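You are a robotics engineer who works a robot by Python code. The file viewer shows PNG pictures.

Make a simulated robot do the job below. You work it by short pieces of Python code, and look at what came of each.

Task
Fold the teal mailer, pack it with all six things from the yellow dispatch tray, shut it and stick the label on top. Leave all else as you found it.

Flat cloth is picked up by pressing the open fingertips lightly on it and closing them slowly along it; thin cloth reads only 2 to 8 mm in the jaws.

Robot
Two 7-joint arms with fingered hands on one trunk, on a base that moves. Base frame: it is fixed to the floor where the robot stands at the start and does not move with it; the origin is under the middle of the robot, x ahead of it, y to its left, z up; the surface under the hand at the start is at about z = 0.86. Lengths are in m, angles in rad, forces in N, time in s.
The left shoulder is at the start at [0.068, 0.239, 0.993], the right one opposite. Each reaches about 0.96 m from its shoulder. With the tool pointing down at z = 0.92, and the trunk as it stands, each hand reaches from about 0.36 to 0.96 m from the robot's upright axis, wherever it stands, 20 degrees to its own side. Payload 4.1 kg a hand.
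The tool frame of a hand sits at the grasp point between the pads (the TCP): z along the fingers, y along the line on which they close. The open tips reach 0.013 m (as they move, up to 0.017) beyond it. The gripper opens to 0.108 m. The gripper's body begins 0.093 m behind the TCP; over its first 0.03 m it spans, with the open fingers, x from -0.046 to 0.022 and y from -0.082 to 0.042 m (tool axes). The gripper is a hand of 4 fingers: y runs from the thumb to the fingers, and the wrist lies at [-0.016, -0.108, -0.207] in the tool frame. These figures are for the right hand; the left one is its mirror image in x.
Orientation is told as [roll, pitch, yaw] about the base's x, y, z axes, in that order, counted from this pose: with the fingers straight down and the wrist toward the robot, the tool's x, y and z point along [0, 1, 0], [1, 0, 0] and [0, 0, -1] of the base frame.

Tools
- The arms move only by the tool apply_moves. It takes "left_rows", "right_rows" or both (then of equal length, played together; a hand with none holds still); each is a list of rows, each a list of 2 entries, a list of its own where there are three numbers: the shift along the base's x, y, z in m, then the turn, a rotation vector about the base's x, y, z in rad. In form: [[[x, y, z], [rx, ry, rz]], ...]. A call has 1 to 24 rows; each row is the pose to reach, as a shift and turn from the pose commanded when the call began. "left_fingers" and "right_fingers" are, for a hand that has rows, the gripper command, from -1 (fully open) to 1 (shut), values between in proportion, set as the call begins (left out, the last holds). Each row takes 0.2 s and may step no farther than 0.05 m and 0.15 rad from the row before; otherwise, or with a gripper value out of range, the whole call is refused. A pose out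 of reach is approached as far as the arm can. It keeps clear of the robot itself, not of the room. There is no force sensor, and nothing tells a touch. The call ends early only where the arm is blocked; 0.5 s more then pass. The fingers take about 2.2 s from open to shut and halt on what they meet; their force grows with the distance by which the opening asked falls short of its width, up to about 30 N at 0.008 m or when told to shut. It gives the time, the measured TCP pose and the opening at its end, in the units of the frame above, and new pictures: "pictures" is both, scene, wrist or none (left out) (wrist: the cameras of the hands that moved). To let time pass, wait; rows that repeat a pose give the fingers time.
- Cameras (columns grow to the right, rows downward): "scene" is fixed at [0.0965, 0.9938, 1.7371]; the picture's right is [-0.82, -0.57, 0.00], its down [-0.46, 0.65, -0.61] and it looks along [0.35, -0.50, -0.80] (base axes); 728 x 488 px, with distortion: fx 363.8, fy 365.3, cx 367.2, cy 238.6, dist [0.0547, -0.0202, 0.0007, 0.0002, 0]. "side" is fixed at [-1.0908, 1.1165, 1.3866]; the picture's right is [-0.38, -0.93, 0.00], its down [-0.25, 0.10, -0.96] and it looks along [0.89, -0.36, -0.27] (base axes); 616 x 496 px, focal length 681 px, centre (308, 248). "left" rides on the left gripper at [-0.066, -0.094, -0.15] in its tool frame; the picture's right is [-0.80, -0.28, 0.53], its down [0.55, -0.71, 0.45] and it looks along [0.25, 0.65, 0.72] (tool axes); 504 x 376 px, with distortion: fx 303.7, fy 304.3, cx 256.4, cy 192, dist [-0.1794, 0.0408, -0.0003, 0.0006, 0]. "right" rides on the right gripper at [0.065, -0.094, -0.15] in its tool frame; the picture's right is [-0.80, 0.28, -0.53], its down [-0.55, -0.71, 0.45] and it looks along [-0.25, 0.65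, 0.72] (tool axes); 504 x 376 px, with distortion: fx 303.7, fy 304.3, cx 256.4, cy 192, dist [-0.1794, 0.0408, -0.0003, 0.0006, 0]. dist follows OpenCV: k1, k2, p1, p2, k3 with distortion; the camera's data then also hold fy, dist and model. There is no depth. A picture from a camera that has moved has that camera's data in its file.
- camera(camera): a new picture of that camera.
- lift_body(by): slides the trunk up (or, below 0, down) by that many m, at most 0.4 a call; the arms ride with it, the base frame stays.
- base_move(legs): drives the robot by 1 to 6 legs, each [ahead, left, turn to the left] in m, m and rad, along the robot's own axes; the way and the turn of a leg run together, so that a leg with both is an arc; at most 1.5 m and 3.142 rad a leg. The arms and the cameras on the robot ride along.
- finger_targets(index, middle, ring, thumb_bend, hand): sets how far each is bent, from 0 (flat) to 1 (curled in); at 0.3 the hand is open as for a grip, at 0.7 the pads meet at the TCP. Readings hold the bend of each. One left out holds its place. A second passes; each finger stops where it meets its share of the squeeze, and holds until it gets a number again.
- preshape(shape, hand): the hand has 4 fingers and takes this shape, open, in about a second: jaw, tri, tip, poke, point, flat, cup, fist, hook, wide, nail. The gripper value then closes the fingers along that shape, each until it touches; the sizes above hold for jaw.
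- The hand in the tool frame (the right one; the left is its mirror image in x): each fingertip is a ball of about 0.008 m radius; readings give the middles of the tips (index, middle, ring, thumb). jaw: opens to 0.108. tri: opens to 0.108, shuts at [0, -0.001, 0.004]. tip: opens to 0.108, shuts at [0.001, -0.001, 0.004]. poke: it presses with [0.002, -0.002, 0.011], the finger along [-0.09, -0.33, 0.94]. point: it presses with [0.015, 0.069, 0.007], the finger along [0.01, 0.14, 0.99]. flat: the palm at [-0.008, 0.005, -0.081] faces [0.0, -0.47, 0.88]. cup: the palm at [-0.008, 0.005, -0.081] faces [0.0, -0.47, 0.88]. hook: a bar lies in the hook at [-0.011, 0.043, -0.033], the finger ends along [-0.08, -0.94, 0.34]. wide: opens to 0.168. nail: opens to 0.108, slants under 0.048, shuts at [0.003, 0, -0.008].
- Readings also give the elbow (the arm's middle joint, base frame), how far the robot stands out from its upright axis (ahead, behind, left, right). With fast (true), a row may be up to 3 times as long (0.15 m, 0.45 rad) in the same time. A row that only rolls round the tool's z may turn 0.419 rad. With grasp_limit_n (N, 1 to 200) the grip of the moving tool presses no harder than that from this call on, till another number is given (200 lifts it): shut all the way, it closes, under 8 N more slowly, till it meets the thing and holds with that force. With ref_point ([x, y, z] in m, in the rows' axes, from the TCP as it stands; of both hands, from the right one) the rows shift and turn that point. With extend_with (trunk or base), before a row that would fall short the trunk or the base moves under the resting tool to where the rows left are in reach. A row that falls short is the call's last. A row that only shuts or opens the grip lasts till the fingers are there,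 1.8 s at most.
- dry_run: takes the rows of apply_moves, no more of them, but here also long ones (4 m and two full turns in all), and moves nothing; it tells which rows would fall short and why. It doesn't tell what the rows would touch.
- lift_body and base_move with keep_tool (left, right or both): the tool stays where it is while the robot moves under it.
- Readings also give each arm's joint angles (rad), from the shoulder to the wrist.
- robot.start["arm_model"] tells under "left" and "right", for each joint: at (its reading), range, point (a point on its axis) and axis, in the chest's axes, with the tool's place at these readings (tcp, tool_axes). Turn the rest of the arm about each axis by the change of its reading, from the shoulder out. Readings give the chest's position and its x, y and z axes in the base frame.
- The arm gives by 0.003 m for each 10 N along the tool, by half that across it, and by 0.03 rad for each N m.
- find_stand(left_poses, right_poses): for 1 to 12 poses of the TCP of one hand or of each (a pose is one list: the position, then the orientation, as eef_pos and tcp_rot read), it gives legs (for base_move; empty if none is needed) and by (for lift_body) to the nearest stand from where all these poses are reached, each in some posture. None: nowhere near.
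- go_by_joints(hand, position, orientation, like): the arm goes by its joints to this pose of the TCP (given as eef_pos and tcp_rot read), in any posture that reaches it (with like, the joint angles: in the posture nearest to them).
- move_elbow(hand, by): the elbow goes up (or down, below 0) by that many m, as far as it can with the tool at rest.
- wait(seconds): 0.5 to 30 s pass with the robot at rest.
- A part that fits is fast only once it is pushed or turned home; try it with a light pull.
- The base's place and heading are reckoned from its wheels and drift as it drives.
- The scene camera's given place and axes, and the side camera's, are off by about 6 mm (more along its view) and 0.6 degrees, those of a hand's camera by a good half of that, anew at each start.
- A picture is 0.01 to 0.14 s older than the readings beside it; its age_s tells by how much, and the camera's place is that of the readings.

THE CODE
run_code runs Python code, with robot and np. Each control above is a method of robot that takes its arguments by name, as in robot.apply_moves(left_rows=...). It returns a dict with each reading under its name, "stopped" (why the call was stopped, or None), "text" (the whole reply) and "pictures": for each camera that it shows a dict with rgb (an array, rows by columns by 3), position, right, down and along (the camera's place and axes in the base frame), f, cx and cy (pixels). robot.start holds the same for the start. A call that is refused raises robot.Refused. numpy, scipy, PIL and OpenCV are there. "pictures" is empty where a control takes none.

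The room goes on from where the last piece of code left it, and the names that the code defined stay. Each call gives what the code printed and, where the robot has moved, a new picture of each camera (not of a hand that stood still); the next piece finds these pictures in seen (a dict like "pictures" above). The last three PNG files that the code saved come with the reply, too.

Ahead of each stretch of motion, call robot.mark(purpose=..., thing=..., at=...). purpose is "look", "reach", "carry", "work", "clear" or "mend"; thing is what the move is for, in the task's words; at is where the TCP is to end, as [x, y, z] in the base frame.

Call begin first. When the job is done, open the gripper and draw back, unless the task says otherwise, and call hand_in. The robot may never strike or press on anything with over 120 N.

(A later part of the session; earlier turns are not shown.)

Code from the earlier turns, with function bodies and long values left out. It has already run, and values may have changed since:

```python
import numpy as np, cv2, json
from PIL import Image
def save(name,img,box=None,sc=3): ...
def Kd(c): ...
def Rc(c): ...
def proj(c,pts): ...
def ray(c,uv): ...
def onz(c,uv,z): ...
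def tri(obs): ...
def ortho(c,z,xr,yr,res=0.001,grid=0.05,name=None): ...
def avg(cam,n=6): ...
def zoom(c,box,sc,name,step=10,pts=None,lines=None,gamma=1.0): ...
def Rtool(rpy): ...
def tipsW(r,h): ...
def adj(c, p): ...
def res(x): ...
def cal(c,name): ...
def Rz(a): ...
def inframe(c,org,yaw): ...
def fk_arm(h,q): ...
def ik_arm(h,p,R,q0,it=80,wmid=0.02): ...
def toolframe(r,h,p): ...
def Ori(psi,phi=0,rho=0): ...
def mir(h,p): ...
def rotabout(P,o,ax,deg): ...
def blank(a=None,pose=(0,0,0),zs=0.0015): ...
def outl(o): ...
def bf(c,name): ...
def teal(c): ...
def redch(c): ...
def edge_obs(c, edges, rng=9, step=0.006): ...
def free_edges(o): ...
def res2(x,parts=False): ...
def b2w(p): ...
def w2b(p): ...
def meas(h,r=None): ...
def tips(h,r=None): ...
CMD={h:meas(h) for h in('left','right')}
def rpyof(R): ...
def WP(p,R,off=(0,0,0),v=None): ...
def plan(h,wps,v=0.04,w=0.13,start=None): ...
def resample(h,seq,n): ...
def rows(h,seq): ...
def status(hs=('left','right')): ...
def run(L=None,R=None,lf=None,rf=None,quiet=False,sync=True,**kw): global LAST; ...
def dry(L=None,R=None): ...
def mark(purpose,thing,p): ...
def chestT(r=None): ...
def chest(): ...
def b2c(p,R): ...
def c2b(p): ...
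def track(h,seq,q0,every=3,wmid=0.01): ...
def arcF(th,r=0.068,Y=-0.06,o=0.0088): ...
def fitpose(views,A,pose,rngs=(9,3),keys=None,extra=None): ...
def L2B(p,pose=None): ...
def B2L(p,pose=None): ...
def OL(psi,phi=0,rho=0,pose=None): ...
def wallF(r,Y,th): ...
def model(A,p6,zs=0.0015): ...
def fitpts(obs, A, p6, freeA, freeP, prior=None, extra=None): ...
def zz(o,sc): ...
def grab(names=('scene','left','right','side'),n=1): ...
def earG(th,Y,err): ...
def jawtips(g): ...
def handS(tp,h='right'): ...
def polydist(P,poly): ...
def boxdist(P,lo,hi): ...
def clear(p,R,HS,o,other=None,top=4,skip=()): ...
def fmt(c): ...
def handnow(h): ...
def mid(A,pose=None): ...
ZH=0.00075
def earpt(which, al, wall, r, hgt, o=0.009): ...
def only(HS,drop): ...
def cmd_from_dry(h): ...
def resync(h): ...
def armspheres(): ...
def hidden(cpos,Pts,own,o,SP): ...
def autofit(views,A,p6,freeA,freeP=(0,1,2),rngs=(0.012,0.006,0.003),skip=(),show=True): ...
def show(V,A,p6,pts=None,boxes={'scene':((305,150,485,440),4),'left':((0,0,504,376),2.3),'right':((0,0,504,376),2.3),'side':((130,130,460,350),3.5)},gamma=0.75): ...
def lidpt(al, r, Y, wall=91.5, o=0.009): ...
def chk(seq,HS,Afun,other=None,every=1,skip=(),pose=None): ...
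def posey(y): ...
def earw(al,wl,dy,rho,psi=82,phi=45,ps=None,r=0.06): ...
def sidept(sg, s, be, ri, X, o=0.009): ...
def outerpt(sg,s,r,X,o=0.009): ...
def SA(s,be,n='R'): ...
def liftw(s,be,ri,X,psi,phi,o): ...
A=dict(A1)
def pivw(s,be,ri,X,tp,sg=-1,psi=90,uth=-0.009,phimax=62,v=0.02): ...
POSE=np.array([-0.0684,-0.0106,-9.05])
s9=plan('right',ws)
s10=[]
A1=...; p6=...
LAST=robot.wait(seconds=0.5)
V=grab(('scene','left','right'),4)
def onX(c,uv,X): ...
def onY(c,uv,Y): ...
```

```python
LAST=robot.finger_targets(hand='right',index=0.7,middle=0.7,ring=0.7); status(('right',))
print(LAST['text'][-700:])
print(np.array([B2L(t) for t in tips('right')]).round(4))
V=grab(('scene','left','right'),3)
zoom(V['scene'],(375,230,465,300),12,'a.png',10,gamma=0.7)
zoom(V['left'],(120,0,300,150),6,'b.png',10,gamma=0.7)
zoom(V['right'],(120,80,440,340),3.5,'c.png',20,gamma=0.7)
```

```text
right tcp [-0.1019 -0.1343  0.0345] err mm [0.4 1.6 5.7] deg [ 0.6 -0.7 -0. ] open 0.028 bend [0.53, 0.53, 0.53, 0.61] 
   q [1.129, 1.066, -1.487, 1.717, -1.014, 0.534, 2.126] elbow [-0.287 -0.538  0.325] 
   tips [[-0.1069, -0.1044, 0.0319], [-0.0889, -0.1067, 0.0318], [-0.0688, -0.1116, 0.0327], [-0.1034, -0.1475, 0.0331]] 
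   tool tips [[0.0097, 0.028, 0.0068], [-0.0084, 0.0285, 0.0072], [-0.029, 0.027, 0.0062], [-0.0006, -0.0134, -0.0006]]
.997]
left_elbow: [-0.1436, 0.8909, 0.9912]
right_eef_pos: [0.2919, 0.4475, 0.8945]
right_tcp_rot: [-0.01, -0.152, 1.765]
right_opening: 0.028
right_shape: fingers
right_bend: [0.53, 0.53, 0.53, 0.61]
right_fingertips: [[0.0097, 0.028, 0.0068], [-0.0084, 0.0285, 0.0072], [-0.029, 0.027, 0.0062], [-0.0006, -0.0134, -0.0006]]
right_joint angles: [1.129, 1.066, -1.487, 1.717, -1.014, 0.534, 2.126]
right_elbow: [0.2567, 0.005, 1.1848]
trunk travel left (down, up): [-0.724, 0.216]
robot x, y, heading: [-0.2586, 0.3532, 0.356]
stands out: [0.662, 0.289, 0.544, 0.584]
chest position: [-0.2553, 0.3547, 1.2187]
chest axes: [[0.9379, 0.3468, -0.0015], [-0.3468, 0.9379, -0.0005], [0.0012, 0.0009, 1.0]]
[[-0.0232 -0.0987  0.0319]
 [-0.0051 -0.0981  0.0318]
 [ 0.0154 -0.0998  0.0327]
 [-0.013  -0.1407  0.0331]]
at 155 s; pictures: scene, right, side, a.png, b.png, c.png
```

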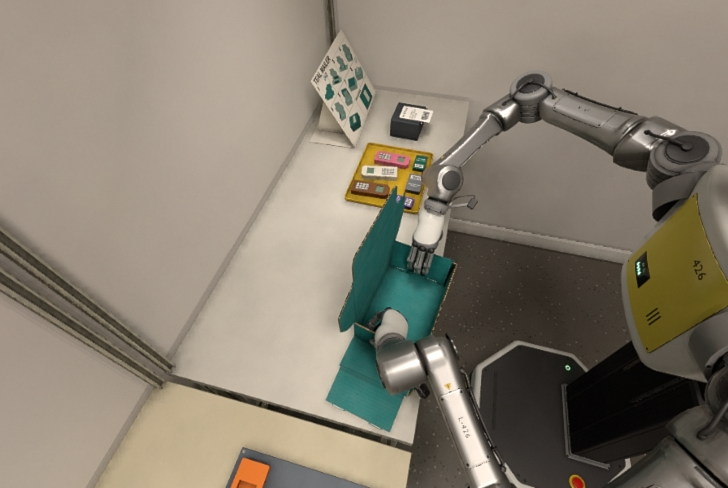

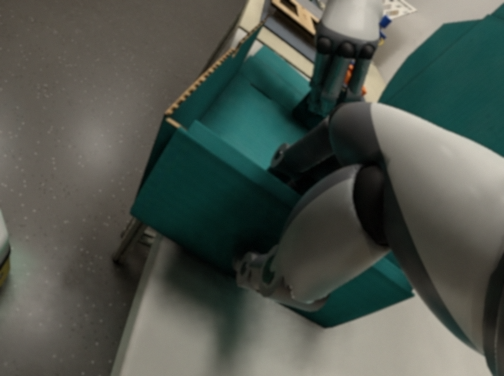

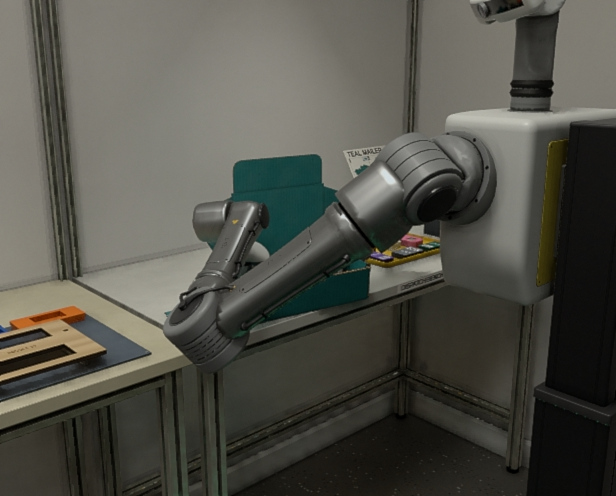

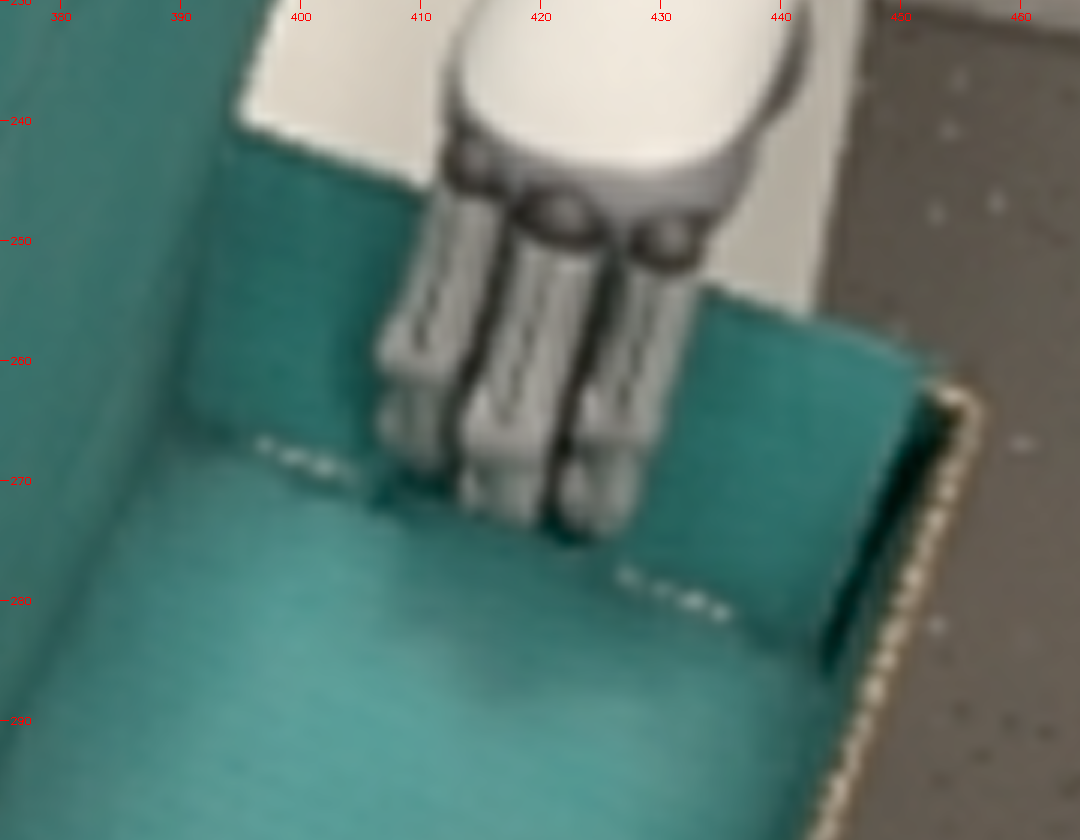

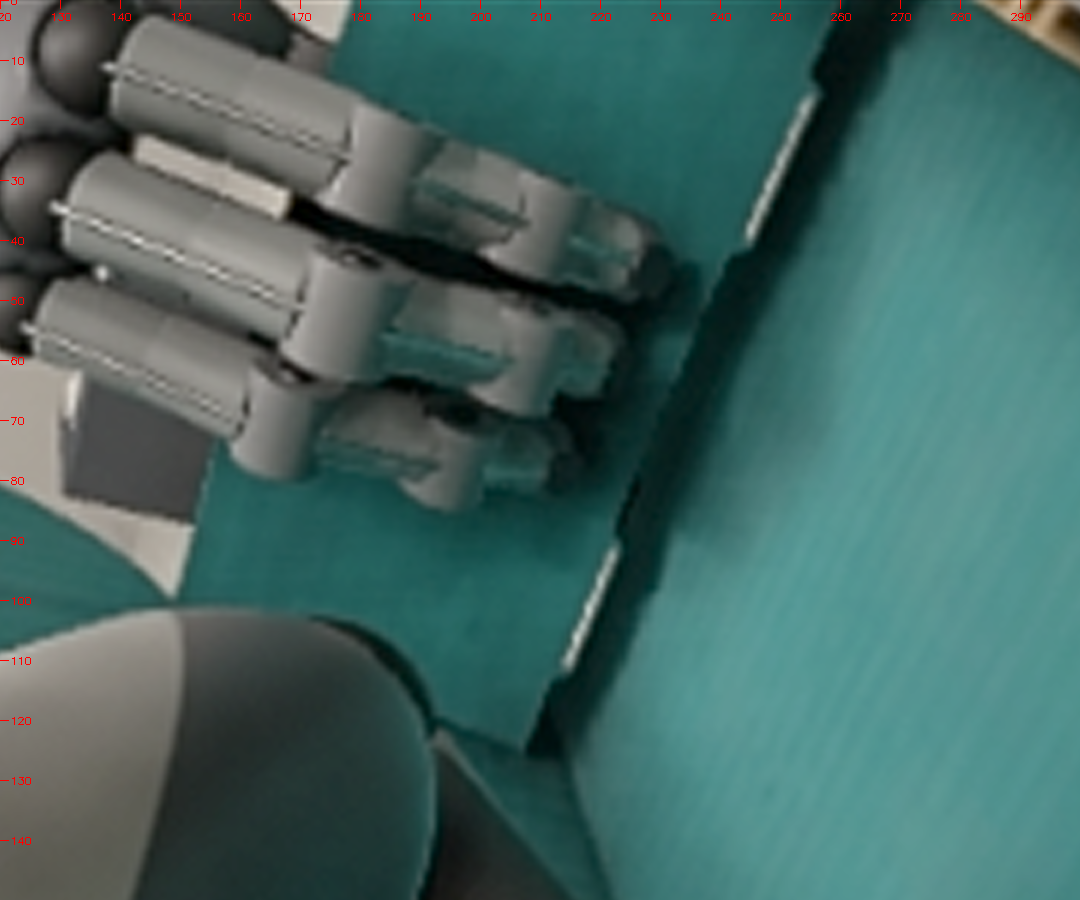

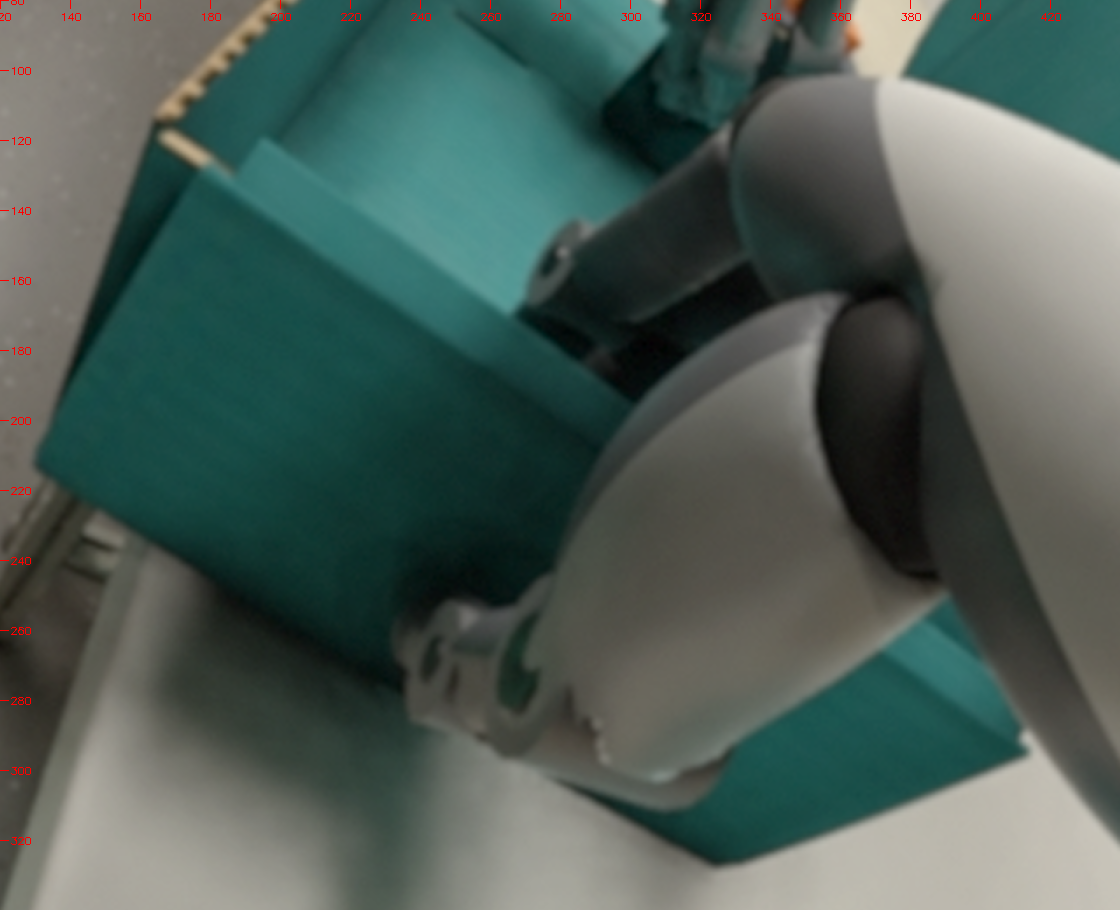

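```python
Vjam=V
mark('mend','right inner wall of the mailer (ease off, it is blocked)',CMD['right'][0])
LAST=robot.finger_targets(hand='right',index=0.485,middle=0.485,ring=0.485); status(('right',))
Vr=grab(('left','right'),3)
pl,Rl=CMD['left']; pr,Rr=CMD['right']
run(L=[(pl+[0,0,0.005],Rl),(pl+[0,0,0.0095],Rl)],R=[(pr+[0,0,0.001],Rr),(pr+[0,0,0.002],Rr)])
print(np.array([B2L(t) for t in tips('right')]).round(4))
V=grab(('scene','left','right'),3)
ims=[zoom(v['right'],(150,90,250,180),5,None,10,gamma=0.7) for v in (Vjam,Vr,V)]
ims2=[zoom(v['left'],(125,50,225,140),5,None,10,gamma=0.7) for v in (Vjam,Vr,V)]
Image.fromarray(np.vstack([np.hstack(ims),np.hstack(ims2)])).save('a.png')
zoom(V['right'],(120,80,440,340),3.5,'c.png',20,gamma=0.7)
```

```text
right tcp [-0.1019 -0.1358  0.0292] err mm [0.4 0.1 0.4] deg [-0.   0.1 -0.3] open 0.0303 bend [0.52, 0.48, 0.48, 0.61] 
   q [1.134, 1.063, -1.501, 1.714, -1.023, 0.534, 2.143] elbow [-0.286 -0.534  0.321] 
   tips [[-0.1084, -0.1039, 0.0268], [-0.0874, -0.101, 0.027], [-0.0657, -0.1056, 0.0293], [-0.1037, -0.1493, 0.0269]] 
   tool tips [[0.0116, 0.0298, 0.0066], [-0.0087, 0.036, 0.0072], [-0.0308, 0.0353, 0.0048], [-0.0004, -0.0138, 0.0004]]
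t 158.4
left tcp [-0.0226  0.1085  0.0386] err mm [-0.   0.6 -0.1] deg [ 0.   0.4 -0.1] open 0.0002 bend [0.72, 0.72, 0.72, 0.64] 
   q [0.565, 0.738, -0.55, 2.014, 1.18, -1.154, -0.99] elbow [-0.358  0.433  0.132] 
   tips [[-0.027, 0.1116, 0.0313], [-0.0122, 0.1084, 0.0409], [0.0007, 0.1059, 0.0532], [-0.0184, 0.1236, 0.0359]] 
   tool tips [[-0.0078, -0.0023, 0.0039], [0.0101, -0.0017, 0.0031], [0.0276, -0.0014, -0.001], [0.0001, -0.0156, 0.0031]]
right tcp [-0.1026 -0.1369  0.0319] err mm [-0.4 -1.   1.1] deg [-0.   0.1 -0.1] open 0.0352 bend [0.48, 0.47, 0.48, 0.61] 
   q [1.138, 1.07, -1.499, 1.723, -1.023, 0.536, 2.145] elbow [-0.289 -0.533  0.325] 
   tips [[-0.1072, -0.1003, 0.0299], [-0.0867, -0.1018, 0.029], [-0.0684, -0.1067, 0.0318], [-0.1044, -0.1508, 0.0286]] 
   tool tips [[0.0104, 0.0347, 0.0069], [-0.0101, 0.0364, 0.008], [-0.029, 0.0349, 0.0049], [-0.0004, -0.0144, 0.0013]]
[[-0.0242 -0.0947  0.0299]
 [-0.0037 -0.0929  0.029 ]
 [ 0.0152 -0.0949  0.0318]
 [-0.0135 -0.1442  0.0286]]
at 158 s; pictures: scene, right, side, a.png, c.png
```

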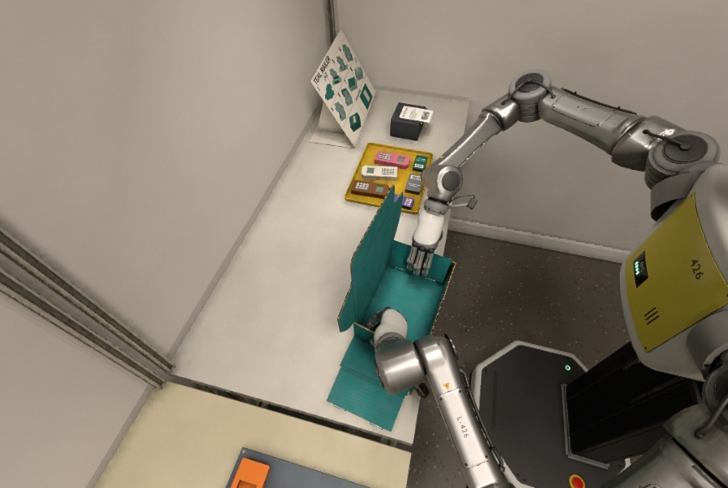

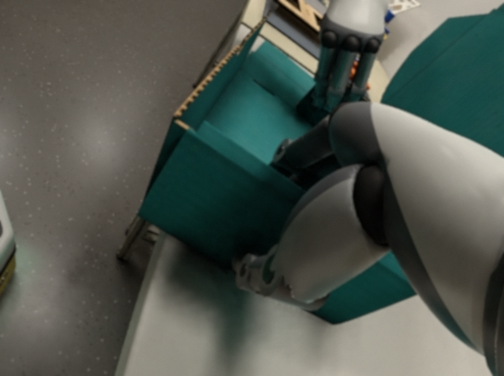

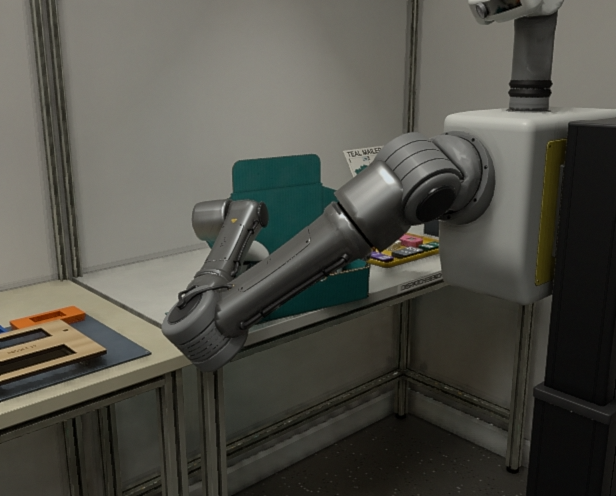

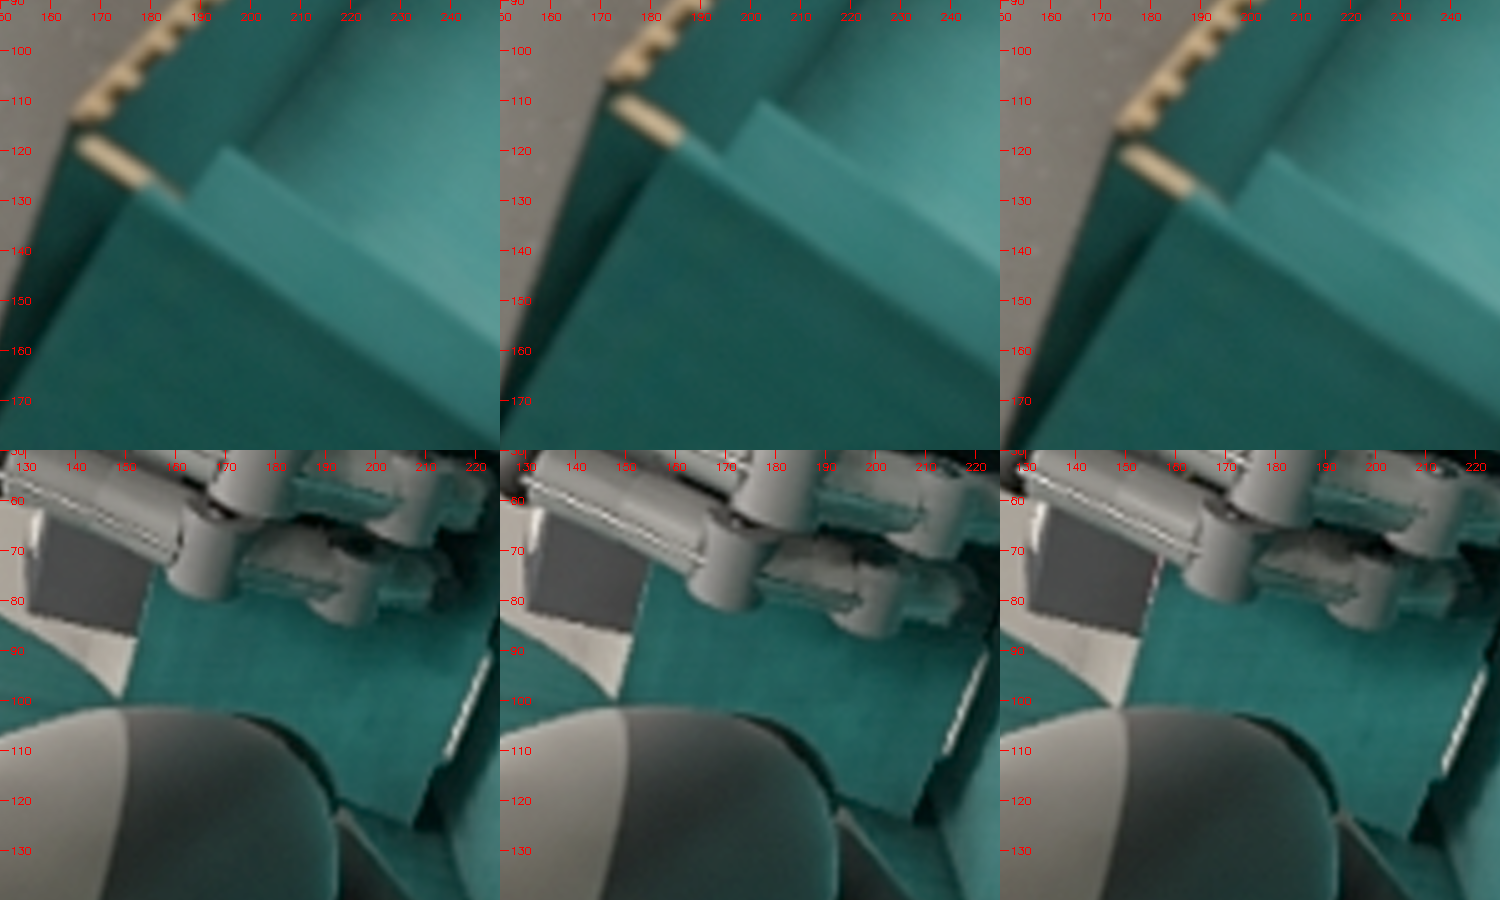

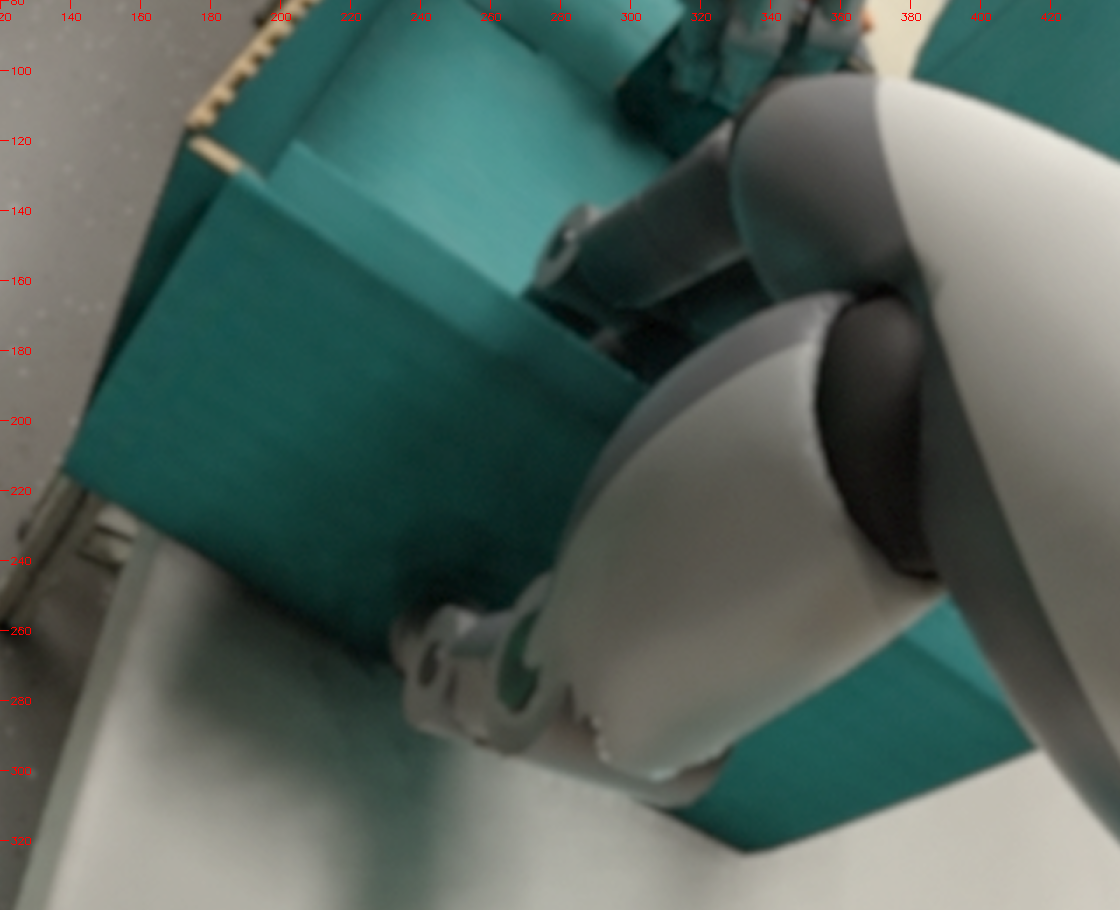

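```python
pr,Rr=CMD['right']; ey=Rz(np.radians(POSE[2]))@np.array([0,1.,0])
mark('work','right inner wall of the mailer (press against the ears)',pr)
run(R=[(pr+ey*0.001,Rr),(pr+ey*0.001+[0,0,-0.001],Rr),(pr+ey*0.001+[0,0,-0.002],Rr),(pr+ey*0.001+[0,0,-0.003],Rr)],rf=1)
print(np.array([B2L(t) for t in tips('right')]).round(4)); status(('left',))
V=grab(('scene','left','right'),3)
ims=[zoom(v['right'],(150,90,250,180),5,None,10,gamma=0.7) for v in (Vjam,V)]
ims2=[zoom(v['left'],(135,50,235,140),5,None,10,gamma=0.7) for v in (Vjam,V)]
Image.fromarray(np.vstack([np.hstack(ims),np.hstack(ims2)])).save('a.png')
```

```text
t 159.7
right tcp [-0.1022 -0.137   0.0279] err mm [-0.1 -2.2  0.1] deg [-0.1  0.2 -0. ] open 0.0231 bend [0.67, 0.66, 0.65, 0.63] 
   q [1.134, 1.065, -1.503, 1.717, -1.026, 0.534, 2.142] elbow [-0.29  -0.534  0.323] 
   tips [[-0.1085, -0.1215, 0.0286], [-0.0907, -0.1229, 0.0294], [-0.0728, -0.1241, 0.0307], [-0.1053, -0.1422, 0.0277]] 
   tool tips [[0.0087, 0.0143, 0.0013], [-0.0091, 0.0158, 0.0006], [-0.027, 0.0176, -0.0005], [0.0022, -0.0056, -0.0006]]
[[-0.0222 -0.1158  0.0286]
 [-0.0044 -0.1144  0.0294]
 [ 0.0135 -0.1128  0.0307]
 [-0.0157 -0.1358  0.0277]]
left tcp [-0.0228  0.1098  0.0385] err mm [-0.2  1.9 -0.2] deg [0.  0.4 0.1] open 0.0002 bend [0.72, 0.72, 0.73, 0.64] 
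   q [0.564, 0.738, -0.548, 2.014, 1.178, -1.154, -0.988] elbow [-0.358  0.433  0.132] 
   tips [[-0.0272, 0.1129, 0.0312], [-0.0123, 0.1098, 0.0408], [0.0011, 0.1076, 0.0532], [-0.0186, 0.1249, 0.0358]] 
   tool tips [[-0.0078, -0.0023, 0.0039], [0.0101, -0.0017, 0.0031], [0.0281, -0.0018, -0.0009], [0.0001, -0.0156, 0.0031]]
at 160 s; pictures: scene, right, side, a.png
```

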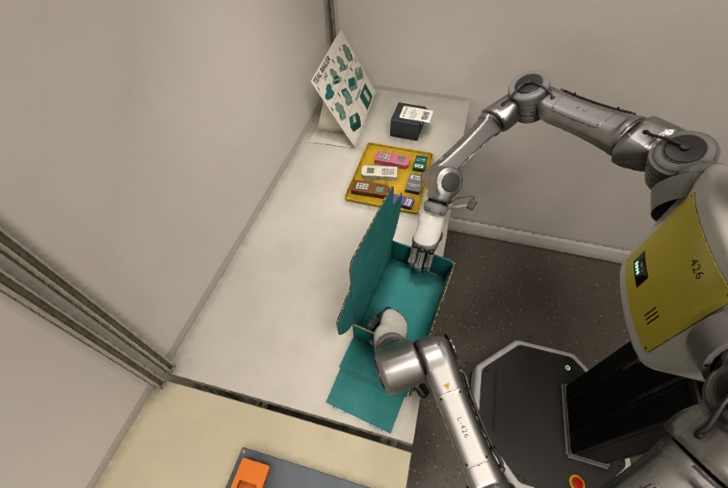

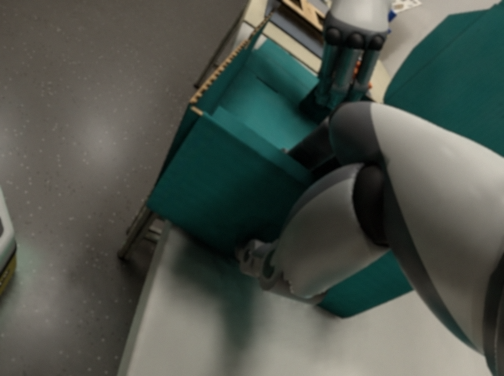

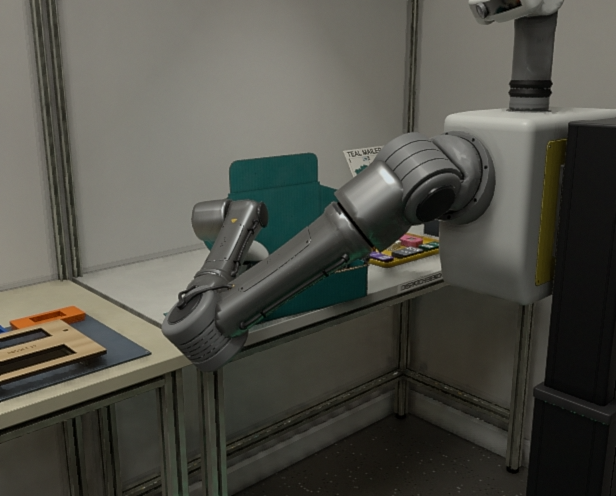

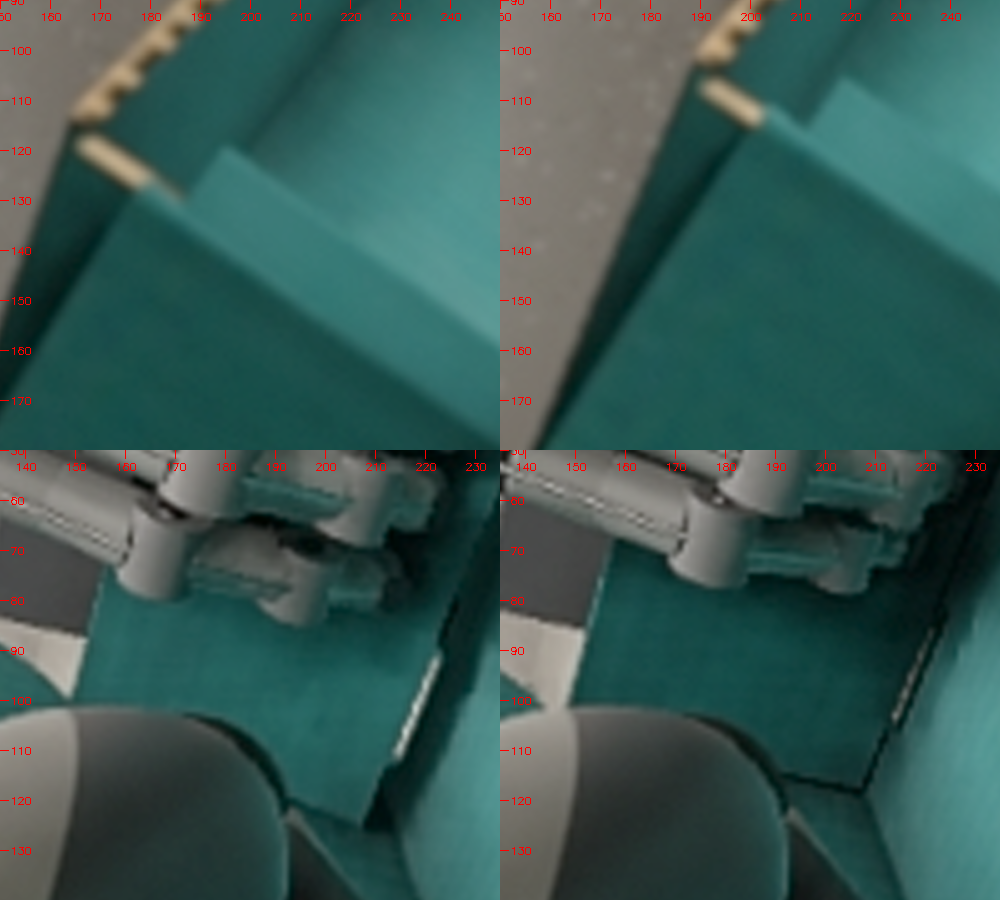

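```python
print(LAST['text'][-500:])
A.update(SA(90,180)); A.update(s1R=70,s2R=110)
A1,p6=autofit(list(V.values()),A,list(POSE)+[0.002,-1,0],['F','B','lid','sR','sL'],freeP=(0,1,2,3,4,5),rngs=(0.008,0.005,0.003),skip=('eFR','eBR','iR','slotR1','slotR-1'))
o=model(A1,p6,ZH)
zoom(V['scene'],(375,230,465,300),12,'a.png',10,gamma=0.7)
zoom(V['left'],(140,0,290,140),7,'b.png',10,gamma=0.55)
zoom(V['right'],(120,80,440,340),3.5,'c.png',20,gamma=0.7,lines=outl(o))
```

```text
0.0006], [-0.027, 0.0176, -0.0005], [0.0022, -0.0056, -0.0006]]
right_joint angles: [1.134, 1.065, -1.503, 1.717, -1.026, 0.534, 2.142]
right_elbow: [0.2529, 0.007, 1.1834]
right joints allow a turn about the tool's z of: [0.349, -6.283]
trunk travel left (down, up): [-0.724, 0.216]
robot x, y, heading: [-0.2586, 0.3531, 0.356]
stands out: [0.663, 0.289, 0.545, 0.585]
chest position: [-0.2534, 0.3566, 1.2181]
chest axes: [[0.938, 0.3466, -0.0038], [-0.3466, 0.938, 0.0005], [0.0037, 0.0009, 1.0]]
{'F': 87.0, 'eBL': 87.5, 'B': 88.9, 'eBR': 90.0, 'lid': 0.8, 'eFR': 91.0, 'sR': 93.7, 's1R': 70.0, 's2R': 110.0, 'sL': 1.4} [-0.0663 -0.0093 -8.1424  0.0003 -0.8024 -0.9068] med 0.28 {'F': 16, 'tuck': 36, 'wL': 52, 'eBL': 18, 'iL': 36, 'sL': 15, 'slotL-1': 8, 'wR': 39, 'sR': 26}
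at 160 s; pictures: a.png, b.png, c.png
```

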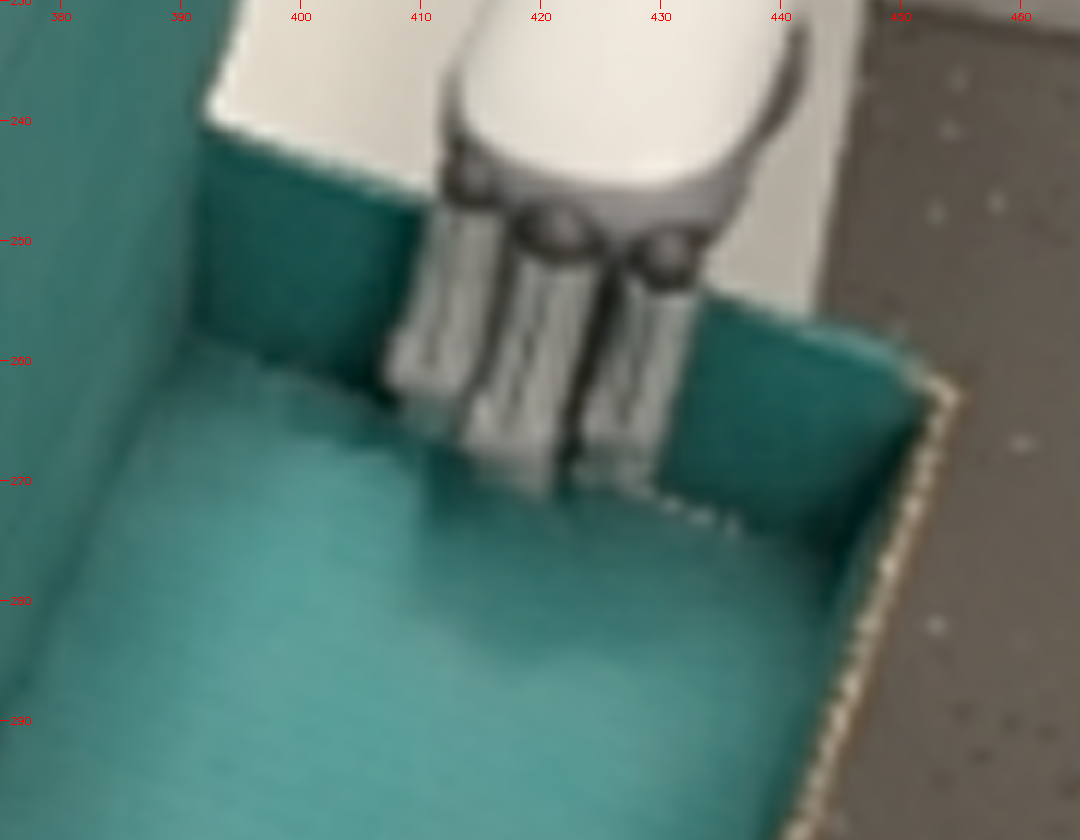

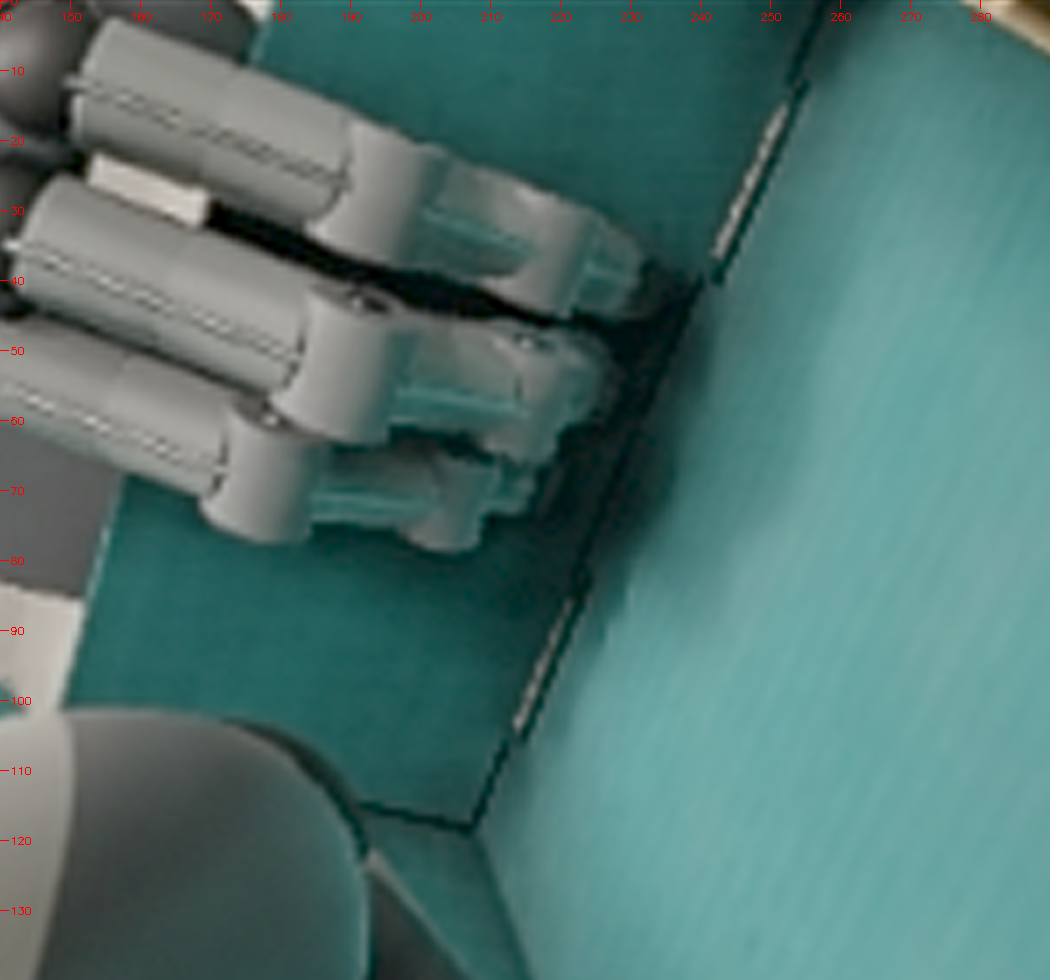

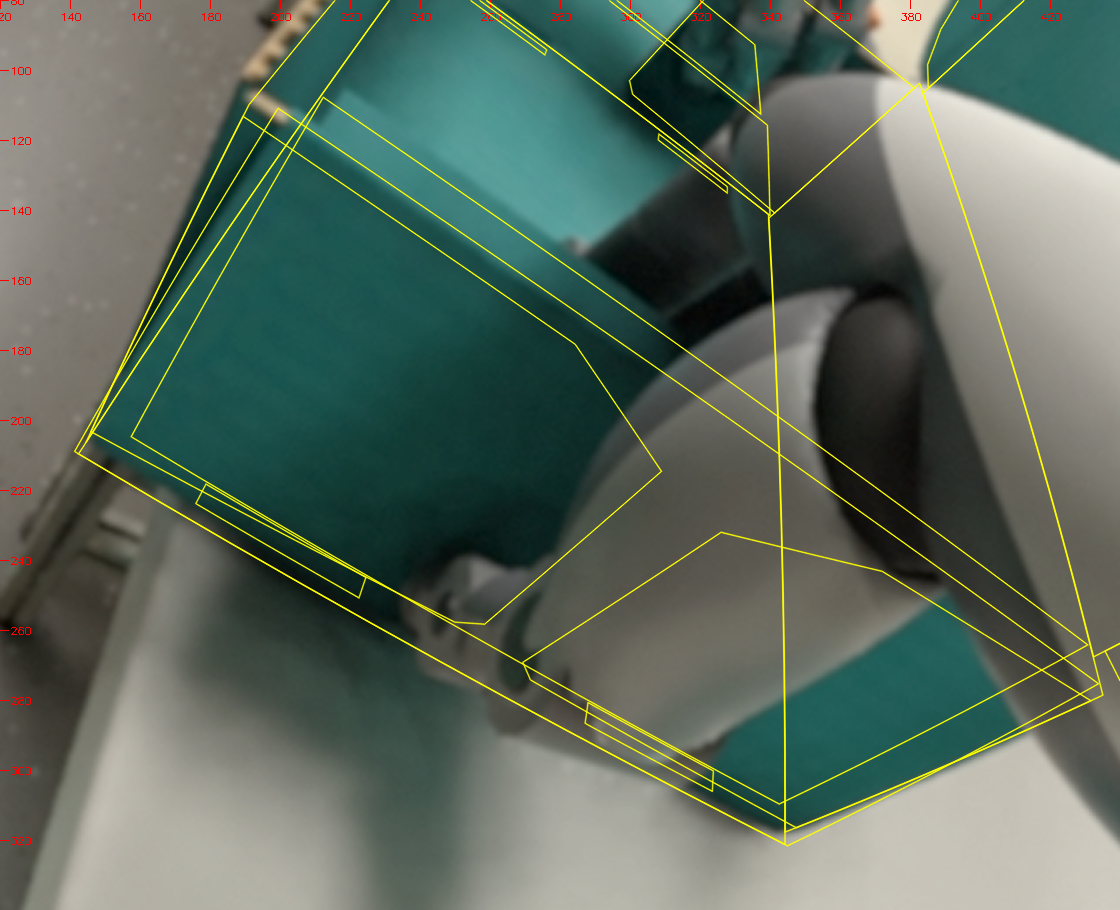

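```python
Vb=V
pr,Rr=CMD['right']
mark('work','right inner wall of the mailer (press down, tabs into the slots)',pr+[0,0,-0.011])
run(R=[(pr+[0,0,-0.004],Rr),(pr+[0,0,-0.008],Rr),(pr+[0,0,-0.011],Rr),(pr+[0,0,-0.011],Rr)])
print(LAST['text'])
V=grab(('scene','left','right'),3)
ims=[zoom(v['right'],(170,85,270,175),6,None,10,gamma=0.7) for v in (Vb,V)]
ims2=[zoom(v['left'],(140,45,240,135),6,None,10,gamma=0.55) for v in (Vb,V)]
Image.fromarray(np.vstack([np.hstack(ims),np.hstack(ims2)])).save('a.png')
```

```text
t 161.2
right tcp [-0.1037 -0.1371  0.0217] err mm [-1.7 -2.3  4.9] deg [ 0.2 -0.   0. ] open 0.0141 bend [0.68, 0.68, 0.66, 0.66] 
   q [1.121, 1.056, -1.497, 1.707, -1.019, 0.532, 2.124] elbow [-0.288 -0.534  0.316] 
   tips [[-0.1108, -0.1228, 0.0206], [-0.0914, -0.1263, 0.0214], [-0.0739, -0.1275, 0.025], [-0.1063, -0.1434, 0.0213]] 
   tool tips [[0.0092, 0.0127, 0.0029], [-0.0105, 0.0124, 0.0021], [-0.028, 0.0145, -0.0012], [0.0015, -0.0066, -0.0006]]
time_s: 161.2
left_eef_pos: [0.2835, 0.7024, 0.8988]
left_tcp_rot: [0.524, -0.001, -1.385]
left_opening: 0.0002
left_shape: jaw
left_bend: [0.72, 0.72, 0.72, 0.65]
left_fingertips: [[-0.0078, -0.0023, 0.0039], [0.0101, -0.0017, 0.0031], [0.0267, -0.0025, -0.0007], [0.0001, -0.0156, 0.0031]]
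left_joint angles: [0.565, 0.737, -0.55, 2.009, 1.178, -1.152, -0.99]
left_elbow: [-0.1447, 0.8898, 0.9937]
right_eef_pos: [0.2911, 0.4442, 0.8817]
right_tcp_rot: [0.0, -0.144, 1.764]
right_opening: 0.0141
right_shape: jaw
right_bend: [0.68, 0.68, 0.66, 0.66]
right_fingertips: [[0.0092, 0.0127, 0.0029], [-0.0105, 0.0124, 0.0021], [-0.028, 0.0145, -0.0012], [0.0015, -0.0066, -0.0006]]
right_joint angles: [1.121, 1.056, -1.497, 1.707, -1.019, 0.532, 2.124]
right_elbow: [0.2543, 0.0079, 1.1765]
right joints allow a turn about the tool's z of: [0.349, -6.283]
trunk travel left (down, up): [-0.724, 0.216]
robot x, y, heading: [-0.2586, 0.3531, 0.356]
stands out: [0.662, 0.289, 0.544, 0.584]
chest position: [-0.2556, 0.354, 1.219]
chest axes: [[0.938, 0.3466, -0.0019], [-0.3466, 0.938, 0.0006], [0.002, 0.0001, 1.0]]
at 161 s; pictures: scene, right, side, a.png
```

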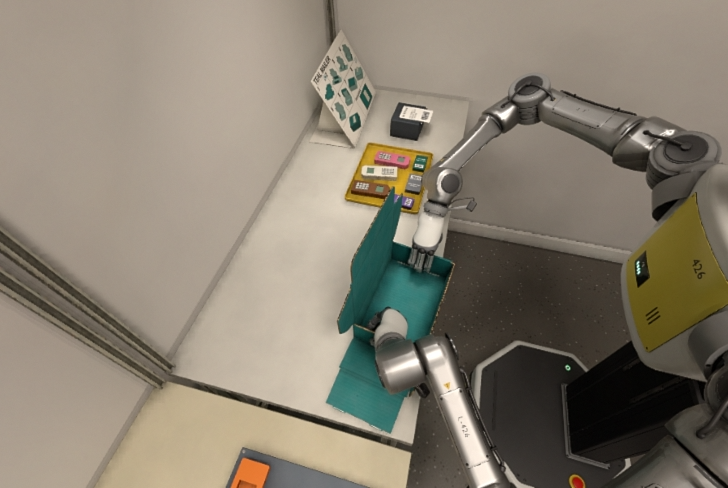

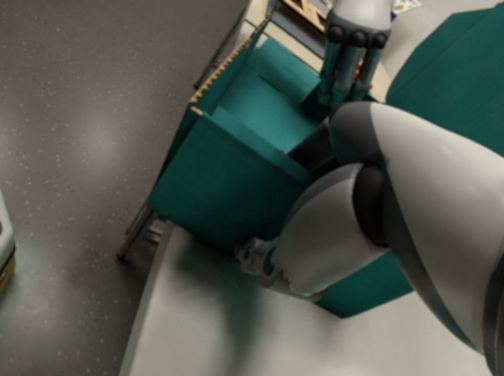

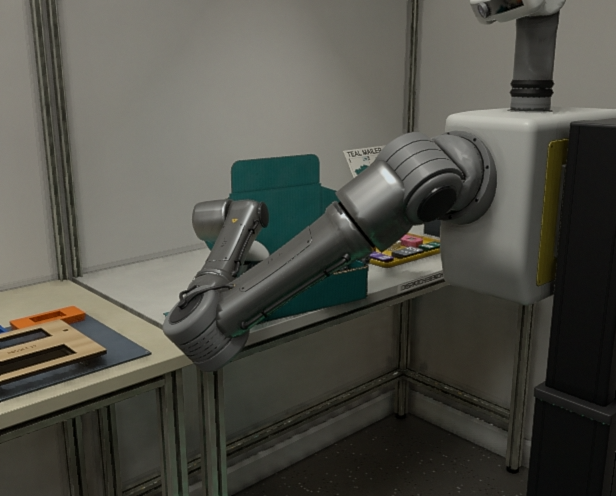

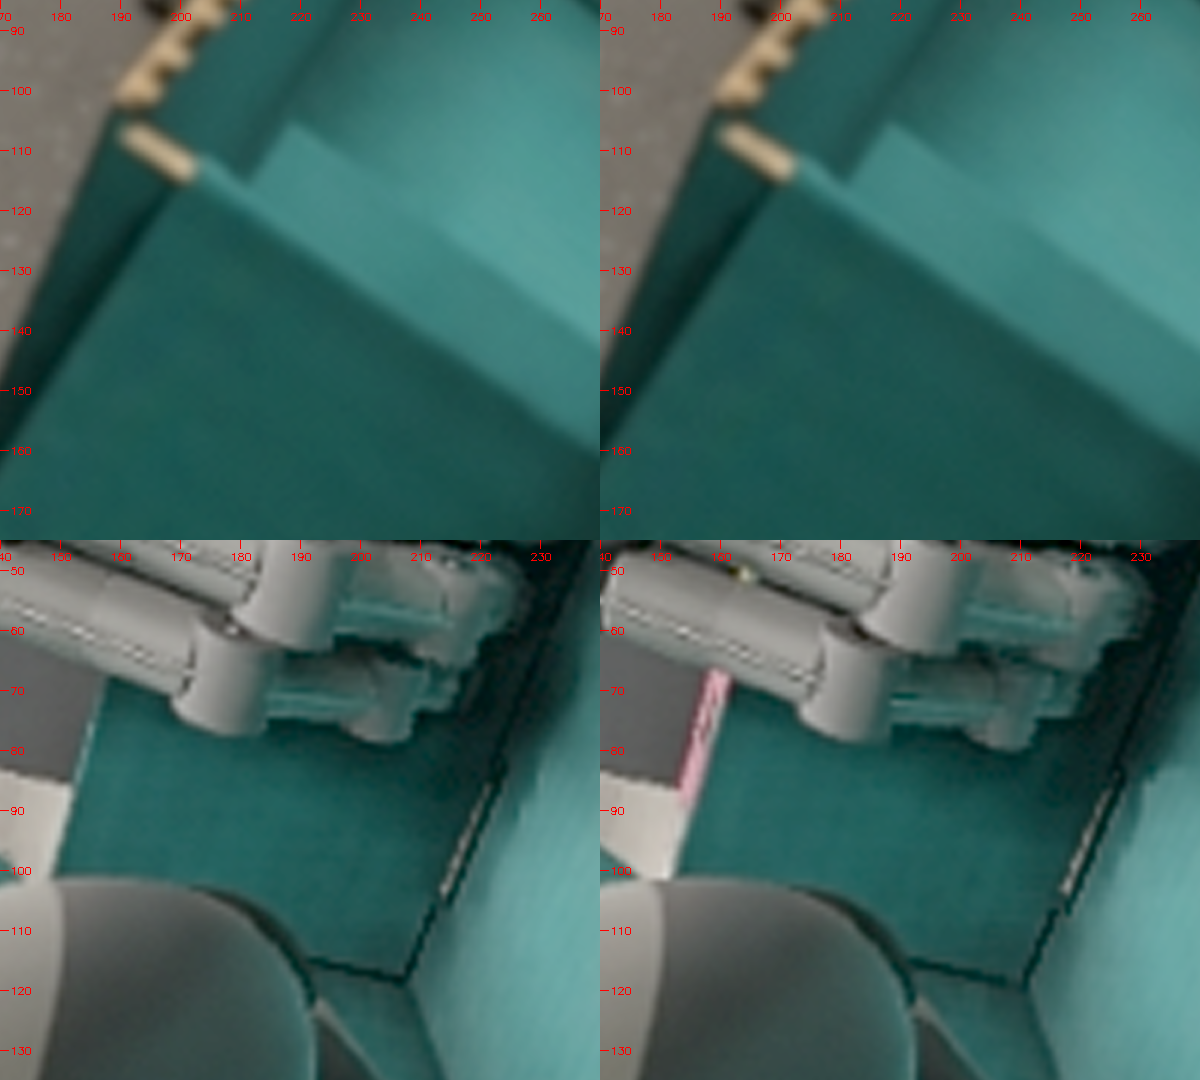

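```python
Vb=V
pr,Rr=CMD['right']; th=pr+Rr@np.array([0.0015,-0.0066,0])
seq=[]
for dz,phi in ((-0.002,5),(-0.004,2),(-0.006,0),(-0.006,0)):
    R=OL(90,phi,0); seq.append((th+[0,0,dz]-R@np.array([0.0015,-0.0066,0]),R))
run(R=seq)
V=grab(('scene','left','right'),3)
ims=[zoom(v['right'],(170,85,270,175),6,None,10,gamma=0.7) for v in (Vb,V)]
ims2=[zoom(v['left'],(140,45,240,135),6,None,10,gamma=0.55) for v in (Vb,V)]
Image.fromarray(np.vstack([np.hstack(ims),np.hstack(ims2)])).save('a.png')
```

```text
t 162.5
right tcp [-0.1036 -0.1353  0.0226] err mm [-1.5 -0.5 12.7] deg [ 0.2 -0.3  0.2] open 0.0144 bend [0.7, 0.69, 0.68, 0.66] 
   q [1.272, 1.016, -1.625, 1.695, -1.136, 0.564, 2.316] elbow [-0.266 -0.511  0.353] 
   tips [[-0.1096, -0.1237, 0.0202], [-0.0922, -0.125, 0.0201], [-0.0737, -0.1267, 0.0237], [-0.106, -0.1433, 0.0226]] 
   tool tips [[0.0077, 0.0106, 0.0024], [-0.0097, 0.012, 0.0026], [-0.0282, 0.0131, -0.0009], [0.0011, -0.0082, -0.0001]]
at 163 s; pictures: scene, right, side, a.png
```

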